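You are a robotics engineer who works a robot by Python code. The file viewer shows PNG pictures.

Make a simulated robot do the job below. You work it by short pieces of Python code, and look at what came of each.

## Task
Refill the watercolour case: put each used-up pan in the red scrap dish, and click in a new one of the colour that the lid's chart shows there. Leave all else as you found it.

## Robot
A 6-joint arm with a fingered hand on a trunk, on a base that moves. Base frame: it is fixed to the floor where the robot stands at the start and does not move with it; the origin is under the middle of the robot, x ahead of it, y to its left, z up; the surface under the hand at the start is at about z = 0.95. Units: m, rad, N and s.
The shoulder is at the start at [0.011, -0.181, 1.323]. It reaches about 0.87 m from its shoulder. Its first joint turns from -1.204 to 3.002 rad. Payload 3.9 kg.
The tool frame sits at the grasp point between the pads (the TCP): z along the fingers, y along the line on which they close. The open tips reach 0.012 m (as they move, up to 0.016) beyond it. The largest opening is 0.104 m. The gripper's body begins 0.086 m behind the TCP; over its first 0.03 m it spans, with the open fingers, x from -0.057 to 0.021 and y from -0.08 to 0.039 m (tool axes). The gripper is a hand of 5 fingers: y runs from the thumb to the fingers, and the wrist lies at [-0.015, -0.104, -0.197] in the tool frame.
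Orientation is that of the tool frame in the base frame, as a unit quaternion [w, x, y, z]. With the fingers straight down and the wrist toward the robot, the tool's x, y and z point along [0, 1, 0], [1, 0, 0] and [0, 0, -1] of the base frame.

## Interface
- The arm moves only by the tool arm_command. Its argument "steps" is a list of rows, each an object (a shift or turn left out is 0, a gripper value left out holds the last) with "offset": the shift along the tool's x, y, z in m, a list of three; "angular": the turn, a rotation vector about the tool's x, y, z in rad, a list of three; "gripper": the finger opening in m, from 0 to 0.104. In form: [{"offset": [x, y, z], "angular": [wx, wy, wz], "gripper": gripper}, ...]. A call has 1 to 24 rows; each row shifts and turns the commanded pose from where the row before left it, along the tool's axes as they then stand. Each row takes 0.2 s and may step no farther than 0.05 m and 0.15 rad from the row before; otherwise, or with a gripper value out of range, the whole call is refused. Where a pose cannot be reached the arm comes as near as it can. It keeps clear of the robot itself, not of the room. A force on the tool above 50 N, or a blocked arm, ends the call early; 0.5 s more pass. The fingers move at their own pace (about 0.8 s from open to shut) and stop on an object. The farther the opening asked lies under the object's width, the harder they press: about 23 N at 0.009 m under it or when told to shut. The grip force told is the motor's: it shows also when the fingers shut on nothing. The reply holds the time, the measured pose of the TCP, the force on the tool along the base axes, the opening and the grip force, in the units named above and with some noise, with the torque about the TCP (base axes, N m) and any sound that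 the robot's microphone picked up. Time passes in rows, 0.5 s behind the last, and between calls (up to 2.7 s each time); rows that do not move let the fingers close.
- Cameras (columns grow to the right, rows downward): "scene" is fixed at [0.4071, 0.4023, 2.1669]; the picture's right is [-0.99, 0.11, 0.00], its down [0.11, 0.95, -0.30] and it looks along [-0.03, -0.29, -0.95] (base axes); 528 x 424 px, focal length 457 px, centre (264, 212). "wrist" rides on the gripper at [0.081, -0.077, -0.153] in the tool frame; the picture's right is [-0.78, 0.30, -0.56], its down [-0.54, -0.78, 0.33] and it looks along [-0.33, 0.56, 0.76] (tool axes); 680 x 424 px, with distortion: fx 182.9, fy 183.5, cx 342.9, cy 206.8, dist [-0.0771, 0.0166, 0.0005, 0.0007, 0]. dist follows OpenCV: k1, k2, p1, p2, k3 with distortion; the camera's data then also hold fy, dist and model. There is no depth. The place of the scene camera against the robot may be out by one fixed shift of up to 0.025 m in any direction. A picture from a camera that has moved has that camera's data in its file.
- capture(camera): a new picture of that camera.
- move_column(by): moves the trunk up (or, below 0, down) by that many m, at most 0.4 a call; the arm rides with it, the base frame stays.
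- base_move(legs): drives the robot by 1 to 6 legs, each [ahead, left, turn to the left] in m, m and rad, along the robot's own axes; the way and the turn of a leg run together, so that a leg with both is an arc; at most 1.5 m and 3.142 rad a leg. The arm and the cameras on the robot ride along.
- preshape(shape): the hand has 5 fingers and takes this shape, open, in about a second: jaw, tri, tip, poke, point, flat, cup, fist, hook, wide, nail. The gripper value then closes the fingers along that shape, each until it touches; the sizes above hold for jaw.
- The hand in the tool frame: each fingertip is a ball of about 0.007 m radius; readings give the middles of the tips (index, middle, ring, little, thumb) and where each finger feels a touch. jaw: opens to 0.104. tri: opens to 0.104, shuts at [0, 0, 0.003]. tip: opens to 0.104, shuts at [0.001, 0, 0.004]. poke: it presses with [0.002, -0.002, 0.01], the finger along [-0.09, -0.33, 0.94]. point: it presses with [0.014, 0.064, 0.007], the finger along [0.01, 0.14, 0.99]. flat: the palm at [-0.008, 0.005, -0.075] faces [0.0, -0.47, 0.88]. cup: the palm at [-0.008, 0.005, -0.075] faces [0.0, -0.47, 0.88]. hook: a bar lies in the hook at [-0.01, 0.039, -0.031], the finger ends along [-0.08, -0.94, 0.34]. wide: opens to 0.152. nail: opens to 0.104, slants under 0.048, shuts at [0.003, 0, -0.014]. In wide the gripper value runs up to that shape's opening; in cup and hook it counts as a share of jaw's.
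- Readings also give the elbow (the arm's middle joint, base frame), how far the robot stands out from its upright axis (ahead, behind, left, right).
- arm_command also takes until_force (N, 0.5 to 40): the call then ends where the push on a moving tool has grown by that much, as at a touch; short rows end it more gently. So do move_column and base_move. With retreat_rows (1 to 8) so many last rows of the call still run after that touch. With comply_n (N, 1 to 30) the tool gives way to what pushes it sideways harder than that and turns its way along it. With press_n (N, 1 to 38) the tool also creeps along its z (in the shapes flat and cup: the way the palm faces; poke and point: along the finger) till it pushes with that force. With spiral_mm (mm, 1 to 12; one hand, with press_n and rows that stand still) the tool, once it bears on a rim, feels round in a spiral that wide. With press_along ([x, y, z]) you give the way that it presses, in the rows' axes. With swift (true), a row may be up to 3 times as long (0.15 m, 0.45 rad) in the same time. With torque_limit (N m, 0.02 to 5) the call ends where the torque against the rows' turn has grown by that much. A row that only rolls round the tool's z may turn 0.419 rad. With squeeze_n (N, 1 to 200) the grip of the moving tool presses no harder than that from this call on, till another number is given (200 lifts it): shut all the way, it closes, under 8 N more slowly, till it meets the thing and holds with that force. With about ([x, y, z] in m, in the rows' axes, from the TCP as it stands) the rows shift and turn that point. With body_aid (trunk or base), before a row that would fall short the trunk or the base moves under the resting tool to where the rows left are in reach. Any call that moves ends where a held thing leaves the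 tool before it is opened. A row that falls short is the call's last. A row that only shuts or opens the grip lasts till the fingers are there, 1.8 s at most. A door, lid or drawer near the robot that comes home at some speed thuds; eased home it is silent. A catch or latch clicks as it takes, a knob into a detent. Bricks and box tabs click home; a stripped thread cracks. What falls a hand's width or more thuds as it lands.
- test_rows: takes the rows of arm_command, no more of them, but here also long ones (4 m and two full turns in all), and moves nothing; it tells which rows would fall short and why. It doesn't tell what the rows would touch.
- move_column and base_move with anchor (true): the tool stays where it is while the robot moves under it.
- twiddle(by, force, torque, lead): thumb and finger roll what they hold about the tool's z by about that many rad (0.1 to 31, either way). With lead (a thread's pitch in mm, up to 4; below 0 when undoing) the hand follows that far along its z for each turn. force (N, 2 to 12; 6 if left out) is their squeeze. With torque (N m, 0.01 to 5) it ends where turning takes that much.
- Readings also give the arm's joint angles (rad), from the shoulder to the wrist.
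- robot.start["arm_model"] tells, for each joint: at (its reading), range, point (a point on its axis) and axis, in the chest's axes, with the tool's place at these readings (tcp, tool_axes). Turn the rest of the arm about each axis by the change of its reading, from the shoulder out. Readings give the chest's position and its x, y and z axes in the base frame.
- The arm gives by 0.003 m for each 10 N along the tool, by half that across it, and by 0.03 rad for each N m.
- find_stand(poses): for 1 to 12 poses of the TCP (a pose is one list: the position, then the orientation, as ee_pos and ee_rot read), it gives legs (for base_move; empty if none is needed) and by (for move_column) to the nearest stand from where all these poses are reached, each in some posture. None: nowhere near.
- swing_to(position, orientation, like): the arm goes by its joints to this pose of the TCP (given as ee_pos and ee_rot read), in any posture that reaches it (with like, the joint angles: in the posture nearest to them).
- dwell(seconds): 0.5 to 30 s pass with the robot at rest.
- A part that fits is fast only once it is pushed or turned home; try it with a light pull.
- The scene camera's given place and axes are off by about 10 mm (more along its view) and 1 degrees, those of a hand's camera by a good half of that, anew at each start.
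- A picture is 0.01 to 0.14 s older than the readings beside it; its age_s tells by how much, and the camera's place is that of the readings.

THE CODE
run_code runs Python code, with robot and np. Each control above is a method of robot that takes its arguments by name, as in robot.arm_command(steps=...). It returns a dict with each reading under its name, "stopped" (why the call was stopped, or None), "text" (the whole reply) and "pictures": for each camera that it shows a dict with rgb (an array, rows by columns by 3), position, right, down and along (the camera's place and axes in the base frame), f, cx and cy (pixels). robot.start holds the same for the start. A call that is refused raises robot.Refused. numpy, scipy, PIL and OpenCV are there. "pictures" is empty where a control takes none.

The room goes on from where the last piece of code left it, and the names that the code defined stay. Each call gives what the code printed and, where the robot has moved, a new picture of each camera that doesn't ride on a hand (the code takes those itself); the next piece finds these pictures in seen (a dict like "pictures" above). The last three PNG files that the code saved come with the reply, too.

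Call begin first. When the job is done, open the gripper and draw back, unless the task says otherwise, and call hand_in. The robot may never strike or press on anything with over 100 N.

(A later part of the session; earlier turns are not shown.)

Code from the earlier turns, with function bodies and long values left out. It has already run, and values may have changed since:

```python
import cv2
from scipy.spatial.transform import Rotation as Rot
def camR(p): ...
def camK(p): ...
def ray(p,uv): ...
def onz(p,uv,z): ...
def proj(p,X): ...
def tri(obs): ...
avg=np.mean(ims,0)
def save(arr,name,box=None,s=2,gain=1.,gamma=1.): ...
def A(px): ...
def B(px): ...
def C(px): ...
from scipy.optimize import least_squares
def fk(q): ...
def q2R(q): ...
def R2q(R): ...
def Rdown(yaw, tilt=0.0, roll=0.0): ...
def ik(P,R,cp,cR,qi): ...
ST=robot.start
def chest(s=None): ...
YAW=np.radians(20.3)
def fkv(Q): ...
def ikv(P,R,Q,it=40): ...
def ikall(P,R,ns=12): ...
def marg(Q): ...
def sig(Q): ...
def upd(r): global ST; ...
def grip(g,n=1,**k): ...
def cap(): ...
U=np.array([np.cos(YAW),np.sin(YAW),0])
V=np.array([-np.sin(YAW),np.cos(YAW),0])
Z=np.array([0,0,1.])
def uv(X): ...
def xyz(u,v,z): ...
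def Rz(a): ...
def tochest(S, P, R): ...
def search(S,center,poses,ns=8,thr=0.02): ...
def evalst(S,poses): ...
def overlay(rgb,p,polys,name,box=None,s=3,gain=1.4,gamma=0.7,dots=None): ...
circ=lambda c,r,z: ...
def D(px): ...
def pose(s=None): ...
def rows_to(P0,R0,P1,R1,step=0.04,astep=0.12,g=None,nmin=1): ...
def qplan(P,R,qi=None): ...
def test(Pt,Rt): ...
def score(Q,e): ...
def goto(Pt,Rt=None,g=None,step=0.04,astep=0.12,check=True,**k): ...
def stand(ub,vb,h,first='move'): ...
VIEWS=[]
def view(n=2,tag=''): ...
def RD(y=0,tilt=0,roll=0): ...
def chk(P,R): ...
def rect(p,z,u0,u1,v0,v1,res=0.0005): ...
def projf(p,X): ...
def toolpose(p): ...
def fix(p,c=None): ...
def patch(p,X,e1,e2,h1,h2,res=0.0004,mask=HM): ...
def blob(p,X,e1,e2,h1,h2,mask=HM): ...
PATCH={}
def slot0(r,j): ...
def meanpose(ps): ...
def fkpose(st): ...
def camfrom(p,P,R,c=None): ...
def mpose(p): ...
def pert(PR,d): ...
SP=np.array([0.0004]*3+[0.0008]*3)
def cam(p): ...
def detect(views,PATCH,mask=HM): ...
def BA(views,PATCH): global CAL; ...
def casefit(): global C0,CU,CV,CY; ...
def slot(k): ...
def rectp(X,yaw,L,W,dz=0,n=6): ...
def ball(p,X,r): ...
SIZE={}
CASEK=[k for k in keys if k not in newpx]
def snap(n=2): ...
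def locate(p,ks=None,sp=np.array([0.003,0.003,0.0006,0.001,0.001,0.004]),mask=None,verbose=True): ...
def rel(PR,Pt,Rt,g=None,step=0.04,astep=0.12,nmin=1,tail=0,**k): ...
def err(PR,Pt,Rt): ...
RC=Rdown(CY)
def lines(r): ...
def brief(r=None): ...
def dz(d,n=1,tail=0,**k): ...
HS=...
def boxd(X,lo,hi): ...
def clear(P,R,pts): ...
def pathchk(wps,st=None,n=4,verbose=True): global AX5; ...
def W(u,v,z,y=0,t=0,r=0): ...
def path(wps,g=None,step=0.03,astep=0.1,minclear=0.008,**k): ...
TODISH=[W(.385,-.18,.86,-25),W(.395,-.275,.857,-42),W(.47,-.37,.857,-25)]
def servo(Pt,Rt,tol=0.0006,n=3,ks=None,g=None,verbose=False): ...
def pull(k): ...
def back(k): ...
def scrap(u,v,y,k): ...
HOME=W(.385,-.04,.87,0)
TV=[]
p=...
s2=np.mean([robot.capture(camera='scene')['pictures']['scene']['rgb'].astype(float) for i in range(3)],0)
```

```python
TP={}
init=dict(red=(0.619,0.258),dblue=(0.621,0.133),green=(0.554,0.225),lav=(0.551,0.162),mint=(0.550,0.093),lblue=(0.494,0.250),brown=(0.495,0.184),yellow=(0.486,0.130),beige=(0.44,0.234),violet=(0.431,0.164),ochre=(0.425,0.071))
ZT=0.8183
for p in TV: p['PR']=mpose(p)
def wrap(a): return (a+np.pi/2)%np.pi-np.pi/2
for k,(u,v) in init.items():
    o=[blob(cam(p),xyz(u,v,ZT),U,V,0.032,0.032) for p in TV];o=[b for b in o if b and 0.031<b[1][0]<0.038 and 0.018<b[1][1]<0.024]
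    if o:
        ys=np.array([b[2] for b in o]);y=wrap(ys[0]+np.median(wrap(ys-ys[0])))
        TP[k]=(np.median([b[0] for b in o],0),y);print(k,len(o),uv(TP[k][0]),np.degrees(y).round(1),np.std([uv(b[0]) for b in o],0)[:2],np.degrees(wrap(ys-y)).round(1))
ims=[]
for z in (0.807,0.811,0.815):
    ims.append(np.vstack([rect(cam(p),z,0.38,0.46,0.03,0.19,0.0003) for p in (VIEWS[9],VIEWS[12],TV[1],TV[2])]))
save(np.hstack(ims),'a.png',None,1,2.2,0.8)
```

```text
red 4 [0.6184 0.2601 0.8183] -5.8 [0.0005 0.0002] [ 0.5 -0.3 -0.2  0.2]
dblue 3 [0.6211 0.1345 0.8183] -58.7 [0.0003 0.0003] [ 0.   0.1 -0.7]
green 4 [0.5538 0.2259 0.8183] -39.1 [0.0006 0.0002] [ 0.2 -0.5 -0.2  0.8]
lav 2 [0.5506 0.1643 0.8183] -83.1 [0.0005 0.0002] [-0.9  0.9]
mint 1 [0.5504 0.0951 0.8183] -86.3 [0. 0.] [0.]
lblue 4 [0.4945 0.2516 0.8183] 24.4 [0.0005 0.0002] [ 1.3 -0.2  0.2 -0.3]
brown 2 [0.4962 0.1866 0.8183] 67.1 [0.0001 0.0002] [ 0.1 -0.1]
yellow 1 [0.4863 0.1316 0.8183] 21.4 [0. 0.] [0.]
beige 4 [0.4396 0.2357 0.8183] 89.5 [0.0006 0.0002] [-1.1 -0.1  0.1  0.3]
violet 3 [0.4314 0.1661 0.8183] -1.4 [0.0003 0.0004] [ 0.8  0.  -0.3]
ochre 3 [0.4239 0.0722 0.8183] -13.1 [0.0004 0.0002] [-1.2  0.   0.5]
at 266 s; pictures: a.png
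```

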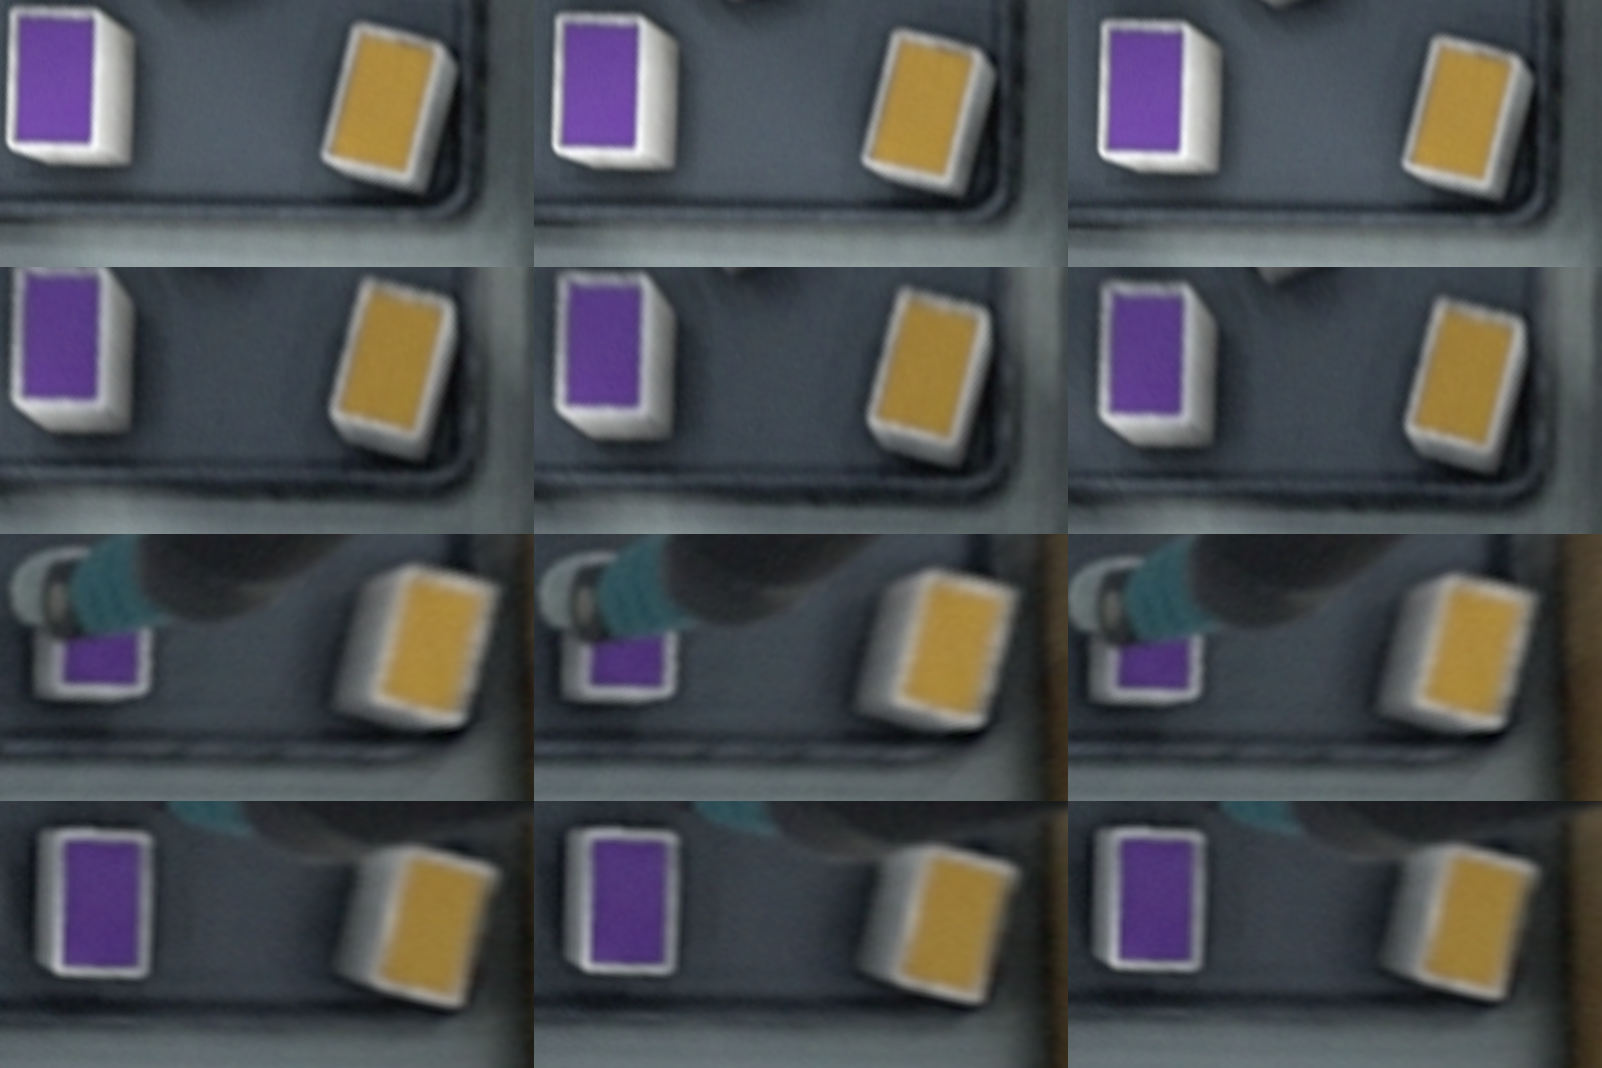

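```python
def toolcam(p): return camfrom(p,np.zeros(3),np.eye(3))
def handmask(p):
    c=toolcam(p);ft=np.array(p['st']['fingertips']);m=np.zeros((424,680),np.uint8)
    cv2.fillPoly(m,[np.array([(347,276),(349,262),(358,243),(372,226),(388,220),(370,205),(360,195),(380,170),(400,168),(440,190),(520,235),(680,255),(680,424),(508,424),(448,360),(443,330),(405,275),(360,292)])],1)
    for X,r in ((ft[4],0.0082),(ft[4]+[0,-0.005,-0.008],0.008),(ft[4]+[0,-0.006,-0.02],0.008),(ft[4]+[0,-0.008,-0.032],0.009)):
        cv2.fillPoly(m,[np.round(projf(c,ball(c,X,r))).astype(np.int32)],1)
    if p['st']['grip_width']>0.04 or p['st']['finger_force']<2:
        for i in (0,1):
            for X in (ft[i],ft[i]+[0,0.008,-0.008],ft[i]+[0,0.015,-0.02]): cv2.fillPoly(m,[np.round(projf(c,ball(c,X,0.008))).astype(np.int32)],1)
    return m
PL,PW=0.0345,0.0207
def edgefit(p,X,yaw,c=None,e=(np.array([0,1.,0]),np.array([1.,0,0])),mask=None,rng_=(0.005,0.003,0.002),dbg=None):
    # rectangle in plane spanned by e (default: tool frame, long axis y); yaw turns e0 toward e1
    c=c or toolcam(p);mask=handmask(p) if mask is None else mask;X=np.array(X,float);rgb=p['rgb'].astype(np.float32)
    def samp(G):
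        q=projf(c,G.reshape(-1,3)).reshape(G.shape[:-1]+(2,)).astype(np.float32)
        im=cv2.remap(rgb,q[...,0],q[...,1],cv2.INTER_LINEAR);return im/np.maximum(im.sum(2,keepdims=True),1)-1/3,cv2.remap(mask,q[...,0],q[...,1],cv2.INTER_NEAREST,borderValue=1)>0
    dL=dW=0
    for rg in rng_:
        a=np.cos(yaw)*e[0]+np.sin(yaw)*e[1];b=-np.sin(yaw)*e[0]+np.cos(yaw)*e[1]
        G=X+np.linspace(-.009,.009,9)[:,None,None]*a+np.linspace(-.004,.004,5)[None,:,None]*b
        ch,bad=samp(G);d=np.median(ch[~bad],0)
        pts=[(s*PL/2,t,s,0) for s in(1,-1) for t in np.linspace(-.007,.007,12)]+[(t,s*PW/2,0,s) for s in(1,-1) for t in np.linspace(-.014,.014,24)]
        pts=np.array(pts);ts=np.arange(-rg,rg+1e-9,0.0001)
        base=X+pts[:,:1]*a+pts[:,1:2]*b;N=pts[:,2:3]*a+pts[:,3:4]*b
        ch,bad=samp(base[:,None]+ts[None,:,None]*N[:,None]);s=ch@d/(d@d)
        o=np.full(len(pts),np.nan)
        for i in range(len(pts)):
            j=np.where((s[i,:-1]>=0.5)&(s[i,1:]<0.5))[0]
            if len(j)==0 or s[i,0]<0.6: continue
            j=j[0]
            if bad[i,max(0,j-8):j+8].any(): continue
            o[i]=ts[j]+0.0001*(s[i,j]-.5)/(s[i,j]-s[i,j+1])
        ok=~np.isnan(o);P_=pts[ok]
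        J=np.c_[P_[:,2],P_[:,3],P_[:,3]*P_[:,0]-P_[:,2]*P_[:,1],abs(P_[:,2])/2,abs(P_[:,3])/2]
        r=least_squares(lambda x:np.r_[(J@x-o[ok])/0.00015,x[3]/0.0003,x[4]/0.0004,x[0]/0.01,x[1]/0.01],np.zeros(5),loss='soft_l1',x_scale=[1e-3,1e-3,.05,1e-3,1e-3]);x=r.x
        E=base[ok]+o[ok,None]*N[ok]
        X=X+x[0]*a+x[1]*b;yaw+=x[2]
    info=dict(n=[int(ok[s_].sum()) for s_ in(slice(0,12),slice(12,24),slice(24,48),slice(48,72))],dLW=(x[3:]*1000).round(2).tolist(),rms=round(float(np.sqrt(np.mean((J@x-o[ok])**2))*1000),2))
    if dbg:
        a=np.cos(yaw)*e[0]+np.sin(yaw)*e[1];b=-np.sin(yaw)*e[0]+np.cos(yaw)*e[1]
        rg2=rgb.copy();rg2[mask>0]*=0.75
        overlay(rg2,c,[[X+i*a*PL/2+j*b*PW/2 for i,j in((1,1),(1,-1),(-1,-1),(-1,1))]]+[[q] for q in E],dbg,(280,190,390,300),8,1.7,0.8)
    return X,yaw,info
def traymeas(k,dbg=None):
    p=snap();P,R=p['PR'];X,y=TP[k]
    Xw,yw,info=edgefit(p,X,y,c=cam(p),e=(U,V),dbg=dbg);TP[k]=(Xw,yw)
    print(' ',k,'in tool',(R.T@(Xw-P)*1000).round(2),'dyaw',round(np.degrees(wrap(YAW+yw-np.arctan2(R[1,1],R[0,1]))),2),info);return p
X,y=TP['violet'];Rg=Rdown(YAW+y)
path([W(.44,.15,.86,-10),(X+0.018*Z,Rg)],g=0.048);brief()
p=traymeas('violet','a.png')
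```

```text
uvz [0.4305 0.168  0.8354] yaw -1.5 F [0.7, 0.2, -0.1] w 0.0476 ff 0.1 []
  violet in tool [-2.29 -1.25 17.29] dyaw 0.19 {'n': [12, 7, 24, 24], 'dLW': [-0.68, -0.45], 'rms': 0.1}
at 267 s; pictures: scene, a.png
```

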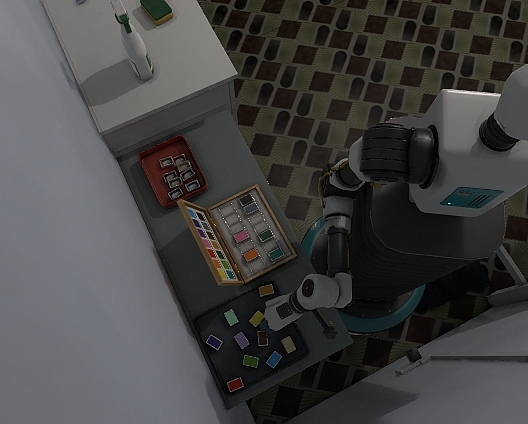

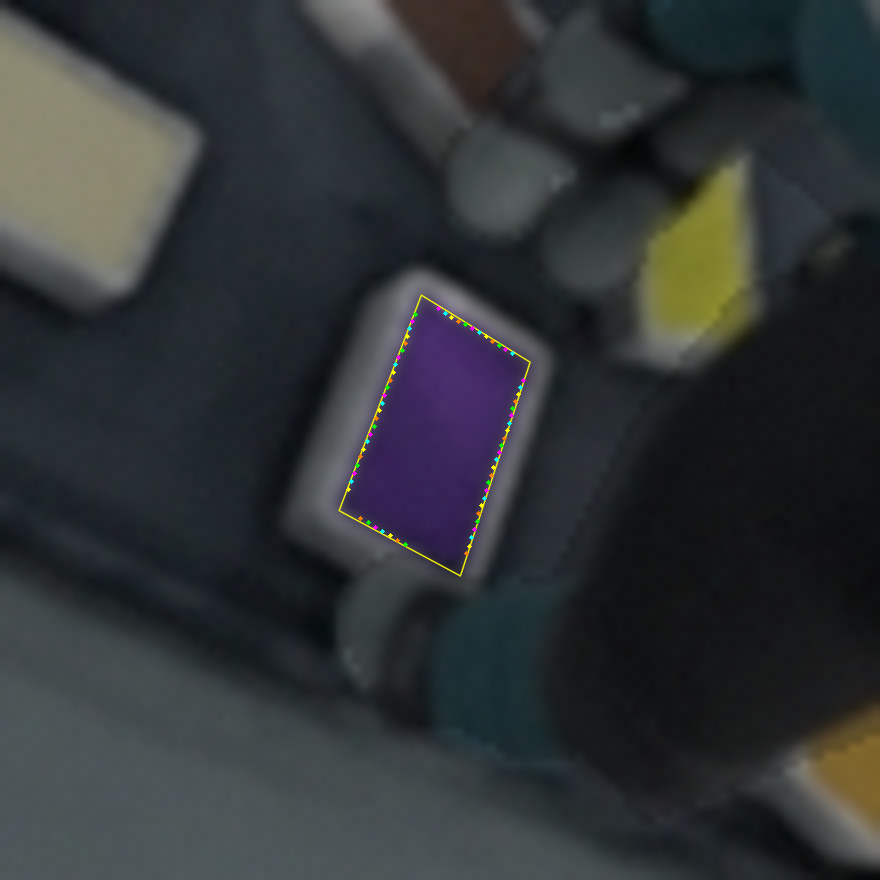

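```python
def graspat(k,zg=0.001,sq=16):
    for h in (0.012,):
        X,y=TP[k];Rg=Rdown(YAW+y);p=snap()
        rel(p['PR'],X+h*Z+0.0006*Rg[:,1],Rg,g=0.045);p=traymeas(k)
    X,y=TP[k];Rg=Rdown(YAW+y)
    r=rel(p['PR'],X+zg*Z+0.0006*Rg[:,1],Rg,step=0.002,until_force=2.0);brief()
    p=traymeas(k);P,R=p['PR'];d=R.T@(TP[k][0]-P)
    if abs(d[0])>0.0009:
        upd(robot.arm_command(steps=[dict(offset=[float(d[0]),0,0])]));p=traymeas(k);P,R=p['PR'];d=R.T@(TP[k][0]-P)
    if d[2]>0.003: raise Exception('too high')
    r=grip(0.028,3,squeeze_n=sq);brief()
    p=snap();P,R=p['PR'];zt=P[2]-ZT
    print('  closed',edgefit(p,[0,0,zt],0))
    dz(0.008,2);dz(0.03,2);brief()
    return zt
def inhand(zt,dbg=None):
    p=snap();X,y,info=edgefit(p,[0,0,zt],0,dbg=dbg);print('  in hand',(X*1000).round(2),'yaw',round(np.degrees(y),2),info);return X,y
zt=graspat('violet');HX,Hy=inhand(zt,'a.png')
```

```text
violet in tool [-0.26 -0.06 12.4 ] dyaw -0.58 {'n': [12, 6, 24, 24], 'dLW': [-0.82, -0.24], 'rms': 0.16}
STOPPED stopped in row 6: the force on the tool changed by as much as was asked; the commanded pose now lies on the row's line, as far along as the tool got
uvz [0.4301 0.1651 0.822 ] yaw -1.7 F [0.9, -0.3, 0.4] w 0.0453 ff 0.0 ['touch: [-, -, -, -, [0.0042, -0.0344, 0.0123]]', "stopped in row 6: the force on the tool changed by as much as was asked; the commanded pose now lies on the row's line, as far along as the tool got"]
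  violet in tool [ 0.52 -0.04  3.88] dyaw -0.8 {'n': [12, 12, 24, 24], 'dLW': [-0.35, -0.04], 'rms': 0.1}
Traceback (most recent call last):
  File "code49", line 19, in <module>
    zt=graspat('violet');HX,Hy=inhand(zt,'a.png')
  File "code49", line 11, in graspat
    if d[2]>0.003: raise Exception('too high')
                   ^^^^^^^^^^^^^^^^^^^^^^^^^^^
Exception: too high
at 269 s; pictures: scene
```

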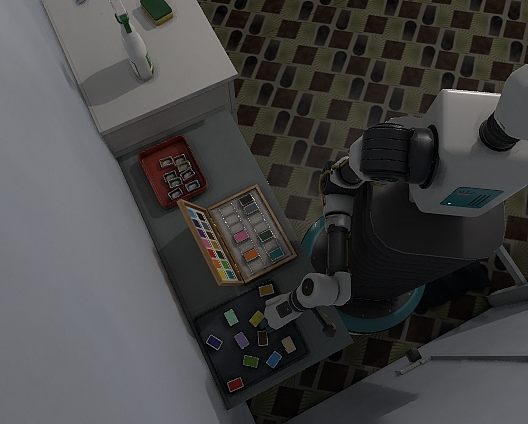

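```python
upd(robot.arm_command(steps=[dict(offset=[0.0004,0,-0.001],gripper=0.041),{},dict(offset=[0,0.003,0]),{}]));brief()
p=traymeas('violet');P,R=p['PR']
r=dz(-(P[2]-ZT-0.0008),5,until_force=2.0);brief();p=traymeas('violet','a.png')
```

```text
uvz [0.4326 0.1662 0.8218] yaw -1.7 F [0.0, 0.1, -0.6] w 0.0405 ff 0.1 []
  violet in tool [-0.29 -1.37  4.3 ] dyaw 0.23 {'n': [12, 12, 24, 24], 'dLW': [-0.6, -0.21], 'rms': 0.14}
uvz [0.4325 0.1666 0.8194] yaw -1.7 F [-0.1, 0.0, 0.0] w 0.0405 ff 0.0 []
  violet in tool [-1.56 -1.02  1.6 ] dyaw -0.26 {'n': [12, 12, 24, 24], 'dLW': [-0.38, -0.05], 'rms': 0.1}
at 273 s; pictures: scene, a.png
```

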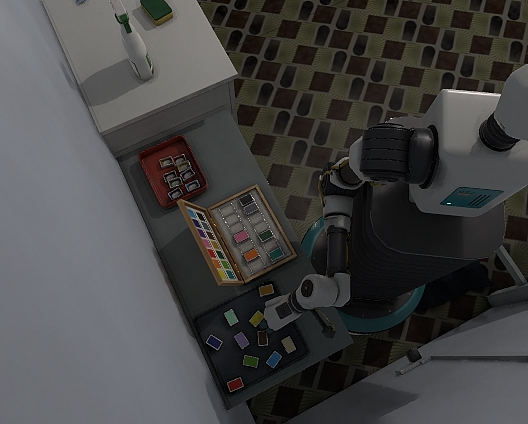

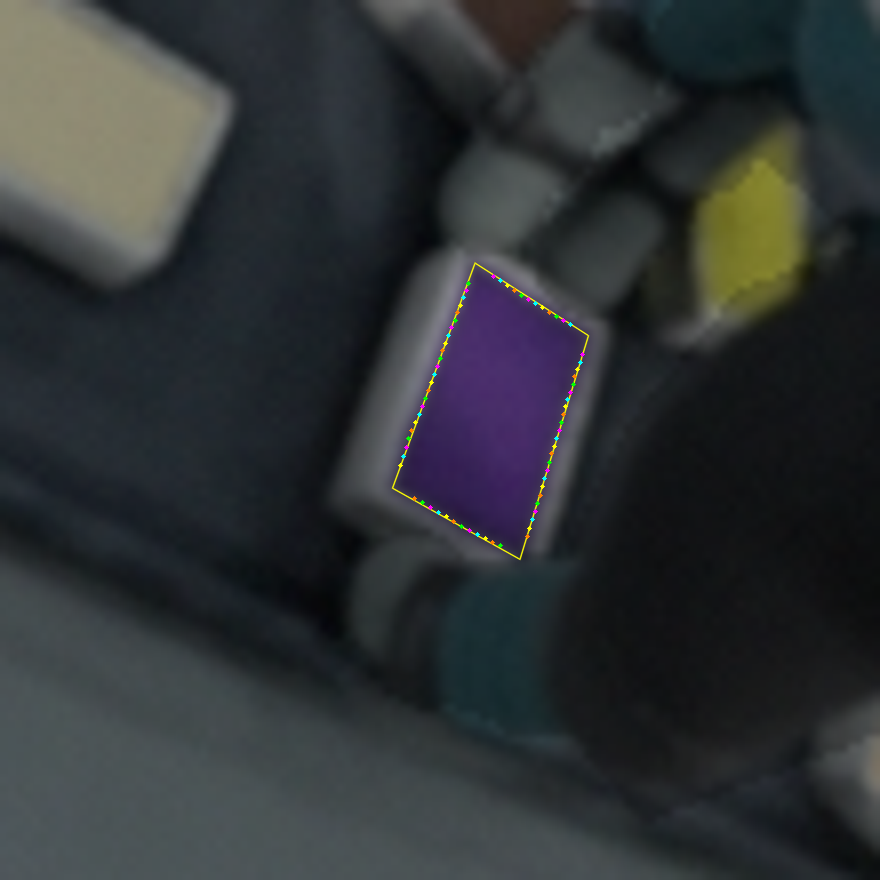

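```python
upd(robot.arm_command(steps=[dict(offset=[-0.0013,0,0.0004])]));p=traymeas('violet')
def closelift(sq=16):
    r=grip(0.028,3,squeeze_n=sq);brief()
    p=snap();P,R=p['PR'];zt=P[2]-ZT
    X,y,info=edgefit(p,[0,0,zt],0);print('  closed',(X*1000).round(2),round(np.degrees(y),2),info)
    dz(0.008,2);dz(0.03,2);brief();return zt
zt=closelift();HX,Hy=inhand(zt,'a.png')
```

```text
violet in tool [-0.16 -1.55  1.3 ] dyaw -0.17 {'n': [12, 12, 24, 24], 'dLW': [-0.37, -0.12], 'rms': 0.15}
uvz [0.4326 0.1649 0.8196] yaw -1.7 F [-0.2, 0.06, 0.1] w 0.0334 ff 14.0 ['touch: [[0.0089, 0.0208, 0.0036], [-0.0081, 0.0202, 0.0039], -, -, [-0.0003, -0.0195, 0.0032]]']
  closed [-0.04 -1.81  1.08] -0.39 {'n': [12, 1, 24, 21], 'dLW': [-0.44, -0.01], 'rms': 0.18}
uvz [0.4344 0.1653 0.8567] yaw -1.7 F [0.2, -0.3, 1.0] w 0.0328 ff 11.7 ['touch: [[0.0091, 0.0184, 0.004], [-0.009, 0.0196, 0.0041], -, -, [0.0, -0.0209, 0.0026]]']
  in hand [-0.26 -1.99  1.08] yaw -0.33 {'n': [12, 2, 24, 23], 'dLW': [-0.55, -0.08], 'rms': 0.17}
at 276 s; pictures: scene, a.png
```

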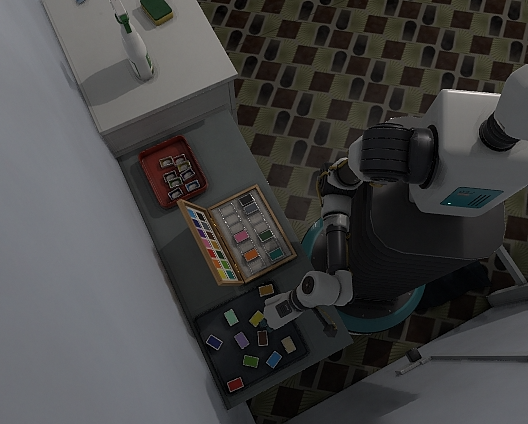

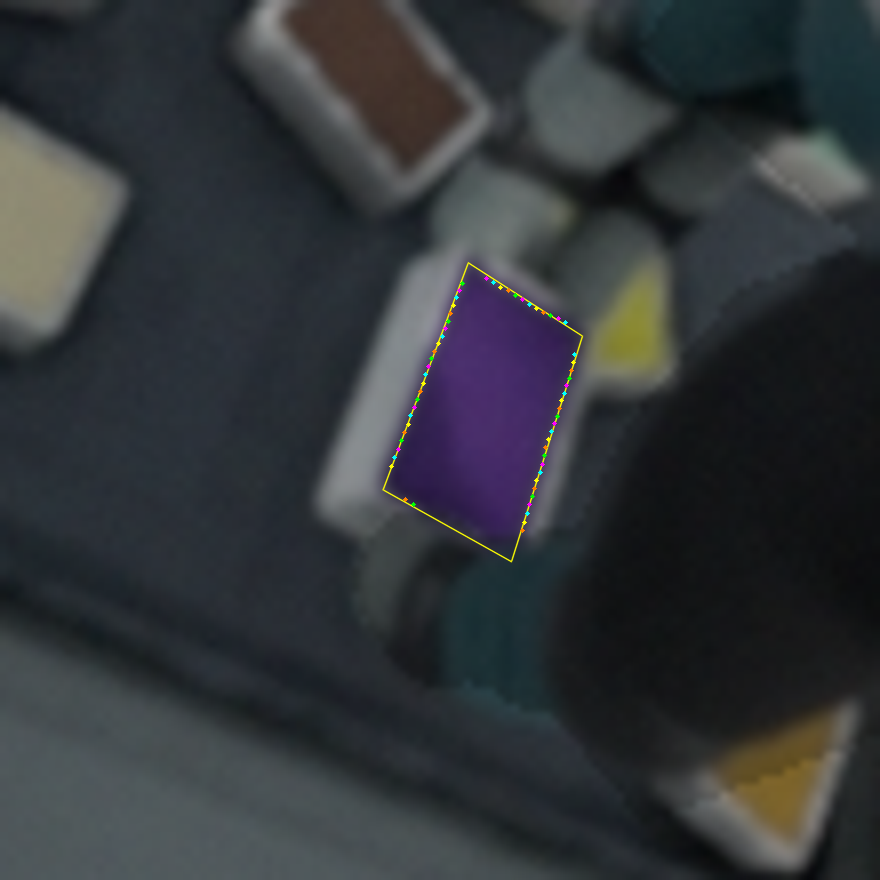

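```python
LID=dict(u=0.464,v0=-0.245,v1=0.032)
def clear(P,R,pts):
    S=[np.c_[P+HS[:,:3]@R.T,HS[:,3]]]
    W5=pts[4]+0.206*AX5;S.append(np.c_[np.linspace(pts[3],W5,8),np.full(8,0.045)]);S.append(np.c_[[W5,pts[5],pts[6],pts[3]],[0.05,0.05,0.045,0.06]])
    S=np.vstack(S);X=np.c_[S[:,:3]@U,S[:,:3]@V,S[:,2]];r=S[:,3]
    a=np.array([0.061,0,0.165]);a/=np.linalg.norm(a);n=np.array([a[2],0,-a[0]]);Y=X-[LID['u'],0,0.825];Y=np.c_[Y@n,Y[:,1],Y@a]
    d=np.minimum.reduce([boxd(Y,[0.01,LID['v0'],0],[0.02,LID['v1'],0.178]),boxd(Y,[0,LID['v0'],0],[0.02,LID['v0']+0.02,0.178]),boxd(Y,[0,LID['v1']-0.016,0],[0.02,LID['v1'],0.178]),boxd(Y,[0,LID['v0'],0.165],[0.02,LID['v1'],0.178])])
    return dict(lid=(d-r).min(),counter=(boxd(X,[0.205,-2,0],[1,-0.537,0.95])-r).min(),wall=(0.660-X[:,0]-r).min())
def basechk(seq):
    global AX5
    x,y,hd=ST['robot x, y, heading'];b0=np.array([x,y,0]);P,R=pose();cp,cR=chest();Q=np.array([ST['joint angles']]);_,_,pts,axs=fkv(Q);pts=pts[0]@cR.T+cp;ax=cR@axs[0,4]
    cur=np.r_[b0[:2],hd];worst={}
    for nx in seq:
        for t in np.linspace(0,1,25):
            s=cur+(nx-cur)*t;Rr=Rz(s[2]-hd)[0];b=np.r_[s[:2],0];AX5=Rr@ax
            for k,v in clear(Rr@(P-b0)+b,Rr@R,(pts-b0)@Rr.T+b).items(): worst[k]=min(worst.get(k,9),round(float(v),3))
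        cur=nx
    return worst
def stand(ub,vb,h,first='move'):
    x,y,hd=ST['robot x, y, heading'];t=xyz(ub,vb,0);d=t-[x,y,0];ht=YAW+np.radians(h)
    w_=basechk([np.r_[t[:2],hd] if first=='move' else np.r_[x,y,ht],np.r_[t[:2],ht]])
    if min(w_.values())<0.022: raise Exception('base path '+str(w_))
    def loc(a): return [float(np.cos(a)*d[0]+np.sin(a)*d[1]),float(-np.sin(a)*d[0]+np.cos(a)*d[1]),0.]
    turn=[0.,0.,float(ht-hd)]
    legs=[loc(hd),turn] if first=='move' else [turn,loc(ht)]
    legs=[l for l in legs if np.hypot(l[0],l[1])>0.01 or abs(l[2])>0.02]
    if not legs: return
    r=upd(robot.base_move(legs=legs));x,y,hd=r['robot x, y, heading']
    print('base',uv(np.array([x,y,0]))[:2],round(np.degrees(hd-YAW),1),r['stopped'],w_,[l for l in lines(r) if not l.startswith('touch')]);return r
def transit():
    x,y,hd=ST['robot x, y, heading'];Rb=Rz(hd)[0]
    return (np.array([x,y,0])+Rb@np.array([0.36,-0.30,0.868]),Rdown(hd-np.radians(25)))
path([transit()]);brief()
stand(-0.08,0.10,23,first='move');brief()
CV2=[]
p=snap();CV2.append(p);save(p['rgb'],'a.png',(100,40,460,400),3,1.5,0.8)
for w_ in [W(.38,-.11,.865,0),W(.385,-.18,.862,-15)]:
    path([w_]);CV2.append(snap())
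for k in CASEK:
    o=[blob(cam(p),PATCH[k][0]+0.006*V,*PATCH[k][1:]) for p in CV2]
    print(k,[(uv(b[0]-PATCH[k][0])*1000).round(1).tolist() for b in o if b])
```

```text
uvz [0.4113 0.2254 0.869 ] yaw 31.8 F [-0.2, -0.4, -0.5] w 0.0336 ff 14.2 ['touch: [[0.0098, 0.0196, 0.0047], [-0.0091, 0.0192, 0.0041], -, -, [-0.0004, -0.0215, 0.0031]]']
base [-0.0833  0.1048] 23.5 None {'lid': 0.049, 'counter': 0.413, 'wall': 0.183} []
uvz [ 0.3657 -0.0298  0.8709] yaw -1.7 F [0.0, 0.0, -0.3] w 0.0331 ff 12.7 ['touch: [[0.009, 0.0185, 0.0044], [-0.0088, 0.0205, 0.0042], -, -, [-0.0011, -0.0196, 0.0034]]']
b1 [[3.2, 3.6, 0.0], [3.8, 3.2, 0.0]]
b3 [[5.0, 3.4, 0.0]]
cb0 [[0.2, 6.7, 2.5], [0.1, 5.1, 1.5], [0.1, 3.9, 1.9]]
cb1 [[0.2, 7.4, 3.1], [0.2, 5.6, 2.0], [0.2, 4.3, 2.6]]
cb2 [[0.2, 6.4, 2.4], [0.2, 5.0, 3.2]]
ct0 [[0.1, 7.1, 1.9], [0.0, 5.6, 0.4]]
ct1 [[0.2, 7.8, 2.1], [0.1, 6.1, 0.8]]
ct2 [[0.2, 8.6, 2.5], [0.1, 6.7, 1.0], [0.1, 5.5, 1.4]]
ct3 [[0.1, 7.6, 1.3], [0.1, 6.4, 1.7]]
ct4 [[0.1, 8.7, 1.6], [0.2, 7.5, 2.2]]
ct5 [[0.2, 8.8, 2.5]]
ct6 []
f0 [[3.0, 2.5, 0.0], [2.9, 2.2, 0.0], [3.1, 1.4, 0.0]]
f2 [[4.3, 2.3, 0.0], [4.9, 1.8, 0.0]]
at 283 s; pictures: scene, a.png
```

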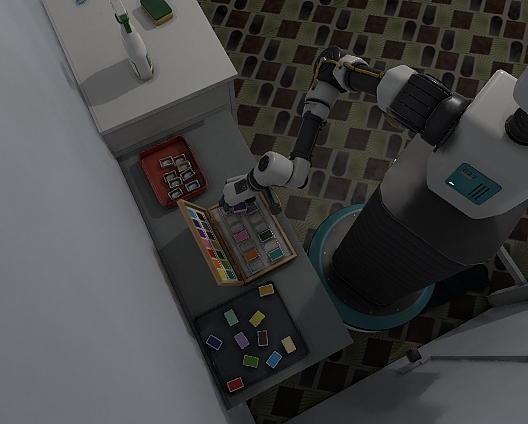

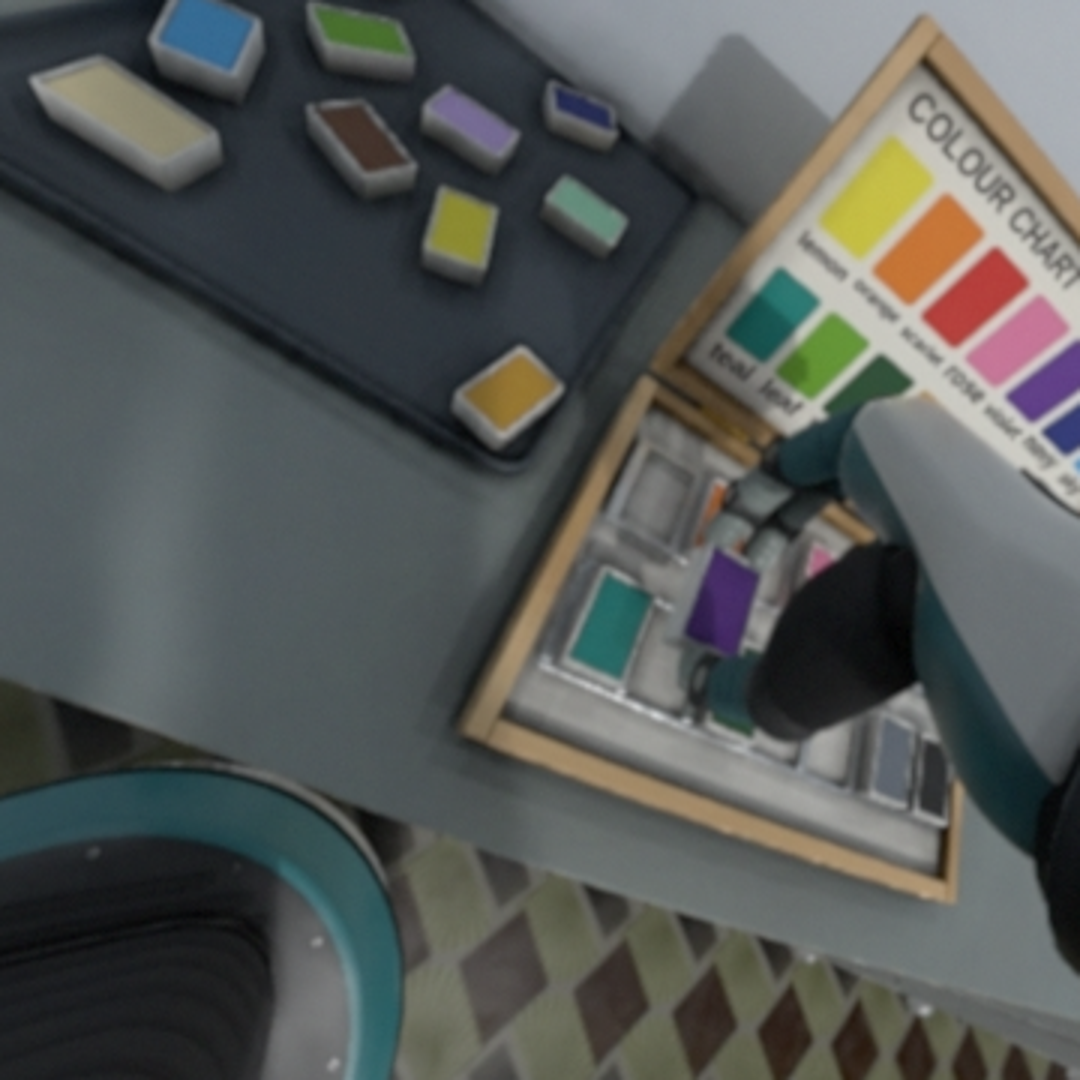

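```python
import copy
def refit(views,x0=np.zeros(4)):
    global PATCH,RC,HINGE
    old=copy.deepcopy(PATCH);M0=[mpose(p) for p in views];nv=len(views);cen=slot('f3').copy();hg=HINGE.copy();cv=CV.copy()
    def tf(x):
        Rr=Rz(x[2])[0];Rl=Rot.from_rotvec(cv*x[3]).as_matrix();o={}
        for k in CASEK:
            X,e1,e2,h1,h2=old[k]
            if k[0]=='c': X=hg+Rl@(X-hg);e1=Rl@e1
            o[k]=[cen+Rr@(X-cen)+[x[0],x[1],0],Rr@e1,Rr@e2,h1,h2]
        return o,cen+Rr@(hg-cen)+[x[0],x[1],0]
    x=np.r_[x0,np.zeros(6*nv)]
    for it in range(2):
        PA,_=tf(x);ob=[]
        for i,p in enumerate(views):
            c=camfrom(p,*pert(M0[i],x[4+6*i:10+6*i]))
            for k in CASEK:
                b=blob(c,*PA[k])
                if b and abs(b[1]-SIZE[k]).max()<0.0015: ob.append((i,k,projf(c,b[0])[0]))
        def res(x):
            PA,_=tf(x);cs=[camfrom(p,*pert(M0[i],x[4+6*i:10+6*i])) for i,p in enumerate(views)]
            return np.r_[np.concatenate([projf(cs[i],PA[k][0])[0]-q for i,k,q in ob])/0.15,(x[4:].reshape(-1,6)/SP).ravel(),x[3]/0.02]
        r=least_squares(res,x,loss='soft_l1',f_scale=2,x_scale=0.001);x=r.x
    print('refit',len(ob),'shift mm',(uv(np.r_[x[:2],0])[:2]*1000).round(2),'yaw,lid deg',np.degrees(x[2:4]).round(2),'rms',np.sqrt(np.mean(r.fun[:2*len(ob)]**2))*.15,'dz',(x[4:].reshape(-1,6)[:,2]*1000).round(2))
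    PA,HINGE=tf(x);PATCH.update(PA);casefit();RC=Rdown(CY);print('case yaw',np.degrees(CY-YAW),uv(C0))
HINGE=xyz(0.4662,-0.028,0.8291)
for k in CASEK:
    if k[0]=='c': PATCH[k][1]=np.array(PATCH['ct0'][0]-PATCH['cb0'][0])/np.linalg.norm(PATCH['ct0'][0]-PATCH['cb0'][0]);PATCH[k][2]=CV.copy()
for k in CASEK:
    o=[blob(cam(p),*PATCH[k]) for p in VIEWS[:15]];SIZE[k]=np.median([b[1] for b in o if b],0)
refit(CV2,np.r_[xyz(0.005,0.002,0)[:2],0.022,0])
def over(k,HX,Hy,h):
    # tool pose that puts the held pan's paint centre h above its seat
    R=Rdown(CY-Hy);return slot(k)+h*Z-R@HX,R
Pt,Rt=over('b4',HX,Hy,0.014)
path([(Pt+0.012*Z-0.008*CU,Rt),(Pt,Rt)]);p,PR=servo(Pt,Rt,verbose=True)
HX,Hy=inhand(zt)
c=cam(p);P,R=PR
overlay(p['rgb'],c,[rectp(slot('b4'),CY,0.039,0.025,-0.0075),rectp(P+R@HX,CY,0.039,0.025,0.0005),rectp(P+R@HX,CY,0.039,0.025,-0.0125)],'a.png',(270,170,410,310),7,1.6,0.8)
```

```text
refit 33 shift mm [5.07 2.2 ] yaw,lid deg [1.3  0.18] rms 0.09871917500697976 dz [-1.34 -0.02 -0.03]
case yaw 0.4689147854658584 [ 0.3511 -0.0078  0.8301]
 loc 13 rms 0.13 d [ 0.2  0.1  0.2 -0.2  1.   0.5] sd [0.09 0.05 0.1 ]
 loc 13 rms 0.14 d [ 0.1 -0.1 -0.3 -0.4  1.1  0.4] sd [0.09 0.05 0.1 ]
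 servo 1 [ 0.35 -0.21  0.29] [-0.07 -0.09 -0.13] d [ 0.1 -0.1 -0.3 -0.4  1.1  0.4]
  in hand [ 0.08 -2.37  1.08] yaw -0.45 {'n': [12, 2, 24, 23], 'dLW': [-0.78, -0.24], 'rms': 0.09}
at 285 s; pictures: scene, a.png
```

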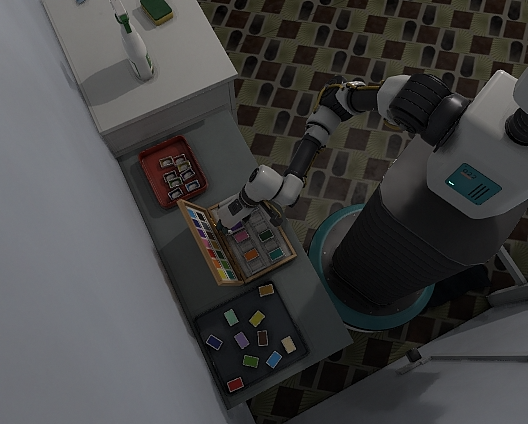

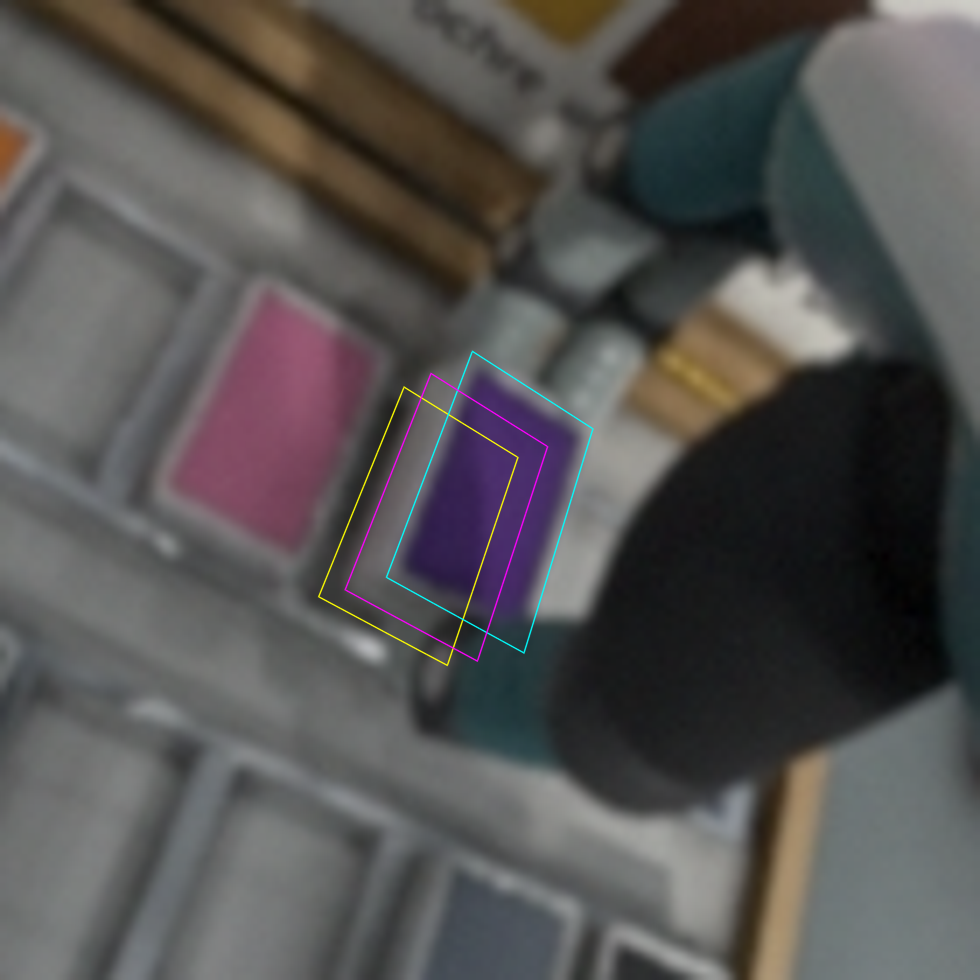

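```python
ft=np.array(ST['fingertips']);print(ft[[0,1,4]],(ft[0,1]+ft[1,1])/4+ft[4,1]/2)
HX=np.array([0.0,-0.0018,0.0014]);Hy=np.radians(-0.4)
Pt,Rt=over('b4',HX,Hy,0.008)
rel(PR,Pt,Rt);p,PR=servo(Pt,Rt,tol=0.0004,n=4)
def where(k,HX):
    p=snap();P,R=locate(p,verbose=False);X,y,info=edgefit(p,HX,0);d=P+R@X-slot(k)
    print('  pan vs seat: u %.2f v %.2f z %.2f yaw %.2f | in hand'%(d@CU*1000,d@CV*1000,d[2]*1000,np.degrees(np.arctan2(R[1,1],R[0,1])+y-CY)),(X*1000).round(2),round(np.degrees(y),2),info['dLW']);return p,d
r=dz(-0.009,12,until_force=2.5);brief();p,d=where('b4',HX)
save(p['rgb'],'a.png',(270,170,410,310),7,1.6,0.8)
```

```text
[[ 0.0086  0.0235  0.0044]
 [-0.0083  0.0243  0.0043]
 [-0.0001 -0.0264  0.0028]] -0.0012500000000000011
 servo 1 [-0.11 -0.23  0.11] [0.35 0.07 0.28] d [-0.4 -0.5 -0.1  0.5  1.6  0.9]
uvz [ 0.4205 -0.1359  0.8358] yaw 1.0 F [-0.6, 0.5, 2.2] w 0.0323 ff 10.8 ['touch: [[0.0091, 0.0187, 0.004], [-0.0084, 0.0195, 0.0042], -, -, [0.0, -0.0211, 0.003]]', "stopped in row 11: the force on the tool changed by as much as was asked; the commanded pose now lies on the row's line, as far along as the tool got"]
  pan vs seat: u 0.42 v -1.43 z 3.14 yaw 1.36 | in hand [-0.43 -2.04  1.4 ] 0.68 [-0.62, 0.04]
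at 289 s; pictures: scene, a.png
```

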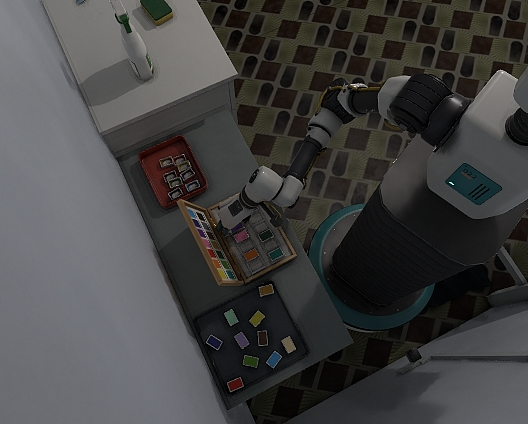

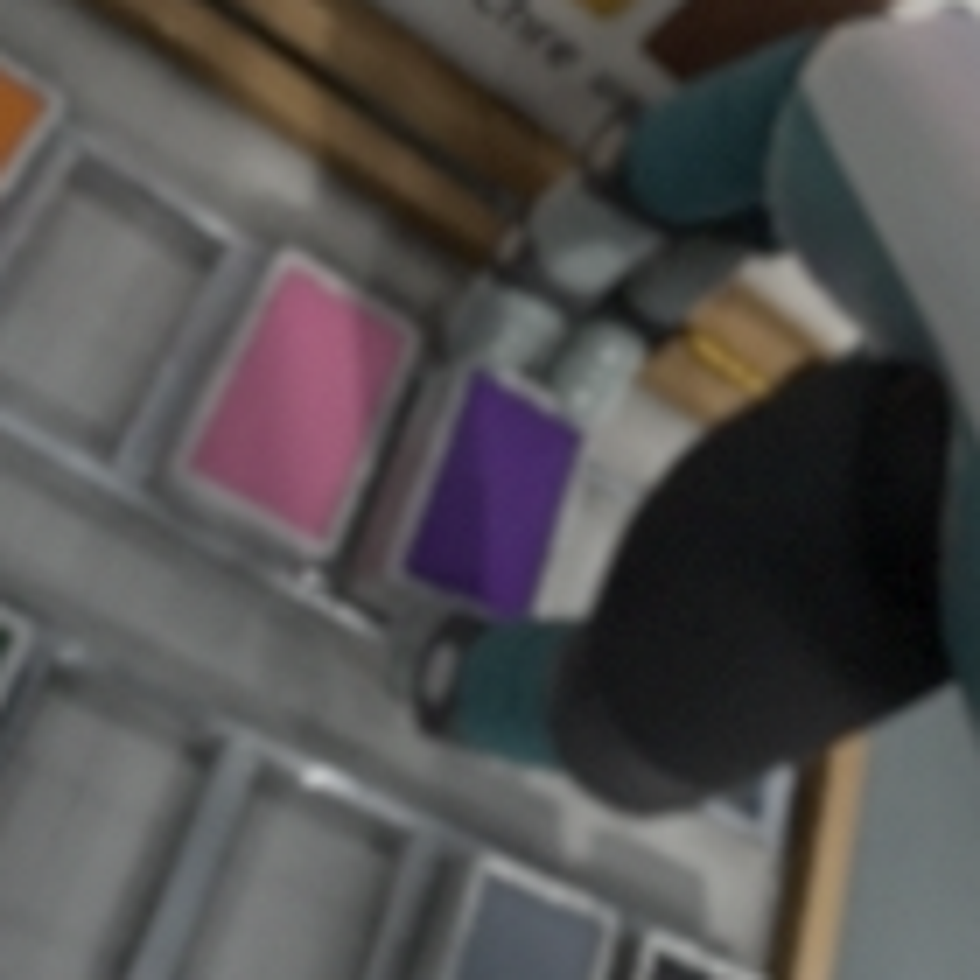

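```python
def nudge(du=0,dv=0,dzz=0,dyaw=0,n=1,tail=0,**k):
    P,R=pose();o=R.T@(du*CU+dv*CV+dzz*Z)/n
    return upd(robot.arm_command(steps=[dict(offset=o.tolist(),angular=[0,0,-float(dyaw)/n])]*n+[{}]*tail,**k))
nudge(0,0,0.0015);brief();p,d=where('b4',HX)
nudge(-d@CU,-d@CV,0,np.radians(-0.6),tail=2);brief();p,d=where('b4',HX)
r=dz(-0.005,8,until_force=2.5);brief();p,d=where('b4',HX)
save(p['rgb'],'a.png',(270,170,410,310),7,1.6,0.8)
```

```text
uvz [ 0.4185 -0.1365  0.8356] yaw 1.0 F [0.3, 0.2, -0.5] w 0.0323 ff 11.2 ['touch: [[0.0091, 0.0197, 0.0039], [-0.008, 0.0194, 0.0044], -, -, [0.0004, -0.0206, 0.0029]]']
  pan vs seat: u -0.70 v -1.98 z 3.74 yaw 0.65 | in hand [-0.26 -2.08  1.4 ] -0.02 [-0.53, -0.18]
uvz [ 0.4198 -0.1349  0.834 ] yaw 0.3 F [-0.03, 0.08, -0.12] w 0.0323 ff 11.4 ['touch: [[0.0086, 0.0188, 0.0037], [-0.0077, 0.0187, 0.0039], -, -, [-0.0008, -0.021, 0.0031]]']
  pan vs seat: u 0.35 v 0.09 z 3.68 yaw -0.08 | in hand [-0.28 -2.05  1.4 ] 0.04 [-0.6, -0.15]
uvz [ 0.4201 -0.1348  0.8351] yaw 0.5 F [-2.4, 0.6, 1.5] w 0.0327 ff 11.2 ['touch: [[0.0098, 0.0187, 0.0038], [-0.008, 0.0187, 0.0035], -, -, [-0.0003, -0.021, 0.0031]]', "stopped in row 5: the force on the tool changed by as much as was asked; the commanded pose now lies on the row's line, as far along as the tool got"]
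  pan vs seat: u 0.57 v -0.16 z 3.11 yaw -0.06 | in hand [-0.33 -2.29  1.4 ] 0.02 [-0.54, -0.26]
at 292 s; pictures: scene, a.png
```

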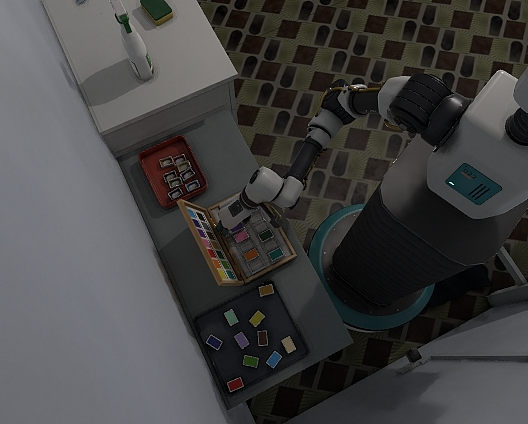

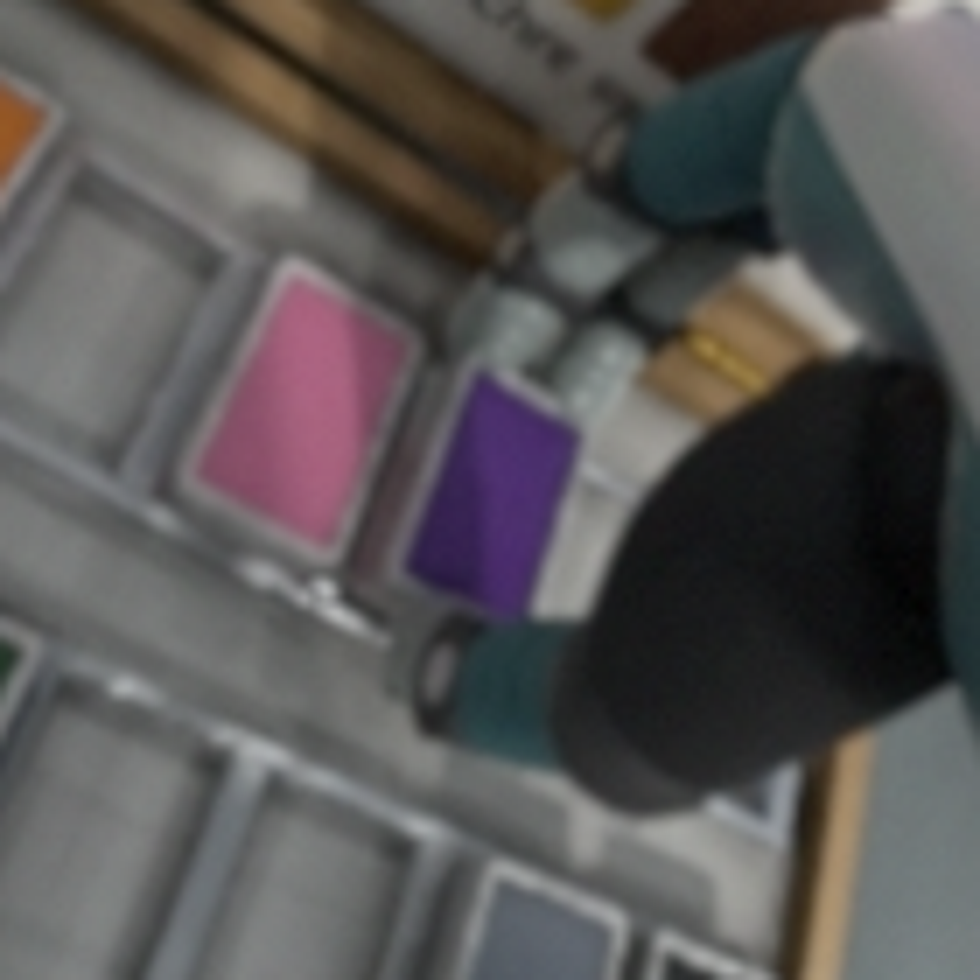

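```python
def Fuv(r=None):
    r=r or ST;F=np.array(r.get('mean force',r['contact_force']));return np.array([F@CU,F@CV,F[2]]).round(1)
def snd(r=None): return [l for l in (r or ST)['text'].split('\n') if l.startswith('heard')]
nudge(-0.0011,0,0,tail=3);print(Fuv(),snd());p,d=where('b4',HX)
for i in range(4):
    nudge(0,0,-0.001,tail=3);print(Fuv(),snd());p,d=where('b4',HX)
    if snd() or Fuv()[2]>7: break
brief();save(p['rgb'],'a.png',(270,170,410,310),7,1.6,0.8)
```

```text
[ 0.1  0.1 -0.4] []
  pan vs seat: u 0.16 v 0.04 z 2.83 yaw 0.12 | in hand [-0.29 -2.21  1.4 ] 0.23 [-0.67, -0.06]
[0.3 0.2 0. ] []
  pan vs seat: u -0.28 v 0.37 z 2.49 yaw 0.11 | in hand [-0.26 -2.19  1.4 ] 0.21 [-0.68, -0.11]
[-1.5 -0.1  0.1] []
  pan vs seat: u -0.14 v 0.04 z 1.37 yaw 0.61 | in hand [-0.31 -2.01  1.4 ] 0.72 [-1.34, -0.47]
[-0.7 -1.3  0.3] []
  pan vs seat: u -0.04 v 0.55 z 0.24 yaw 0.66 | in hand [-0.61 -1.78  1.4 ] 0.76 [-1.16, -0.22]
[-1.9 -1.3  2.1] ['heard: snap']
  pan vs seat: u -0.48 v 0.16 z -0.48 yaw 0.81 | in hand [-0.71 -2.04  1.4 ] 0.91 [-0.99, -0.19]
uvz [ 0.4189 -0.1336  0.8323] yaw 0.5 F [-1.33, -1.88, 2.08] w 0.033 ff 13.2 ['touch: [[0.0078, 0.0186, 0.0041], [-0.0084, 0.0207, 0.0059], -, -, [0.0001, -0.0216, 0.0033]]', 'heard: snap']
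at 297 s; pictures: scene, a.png
```

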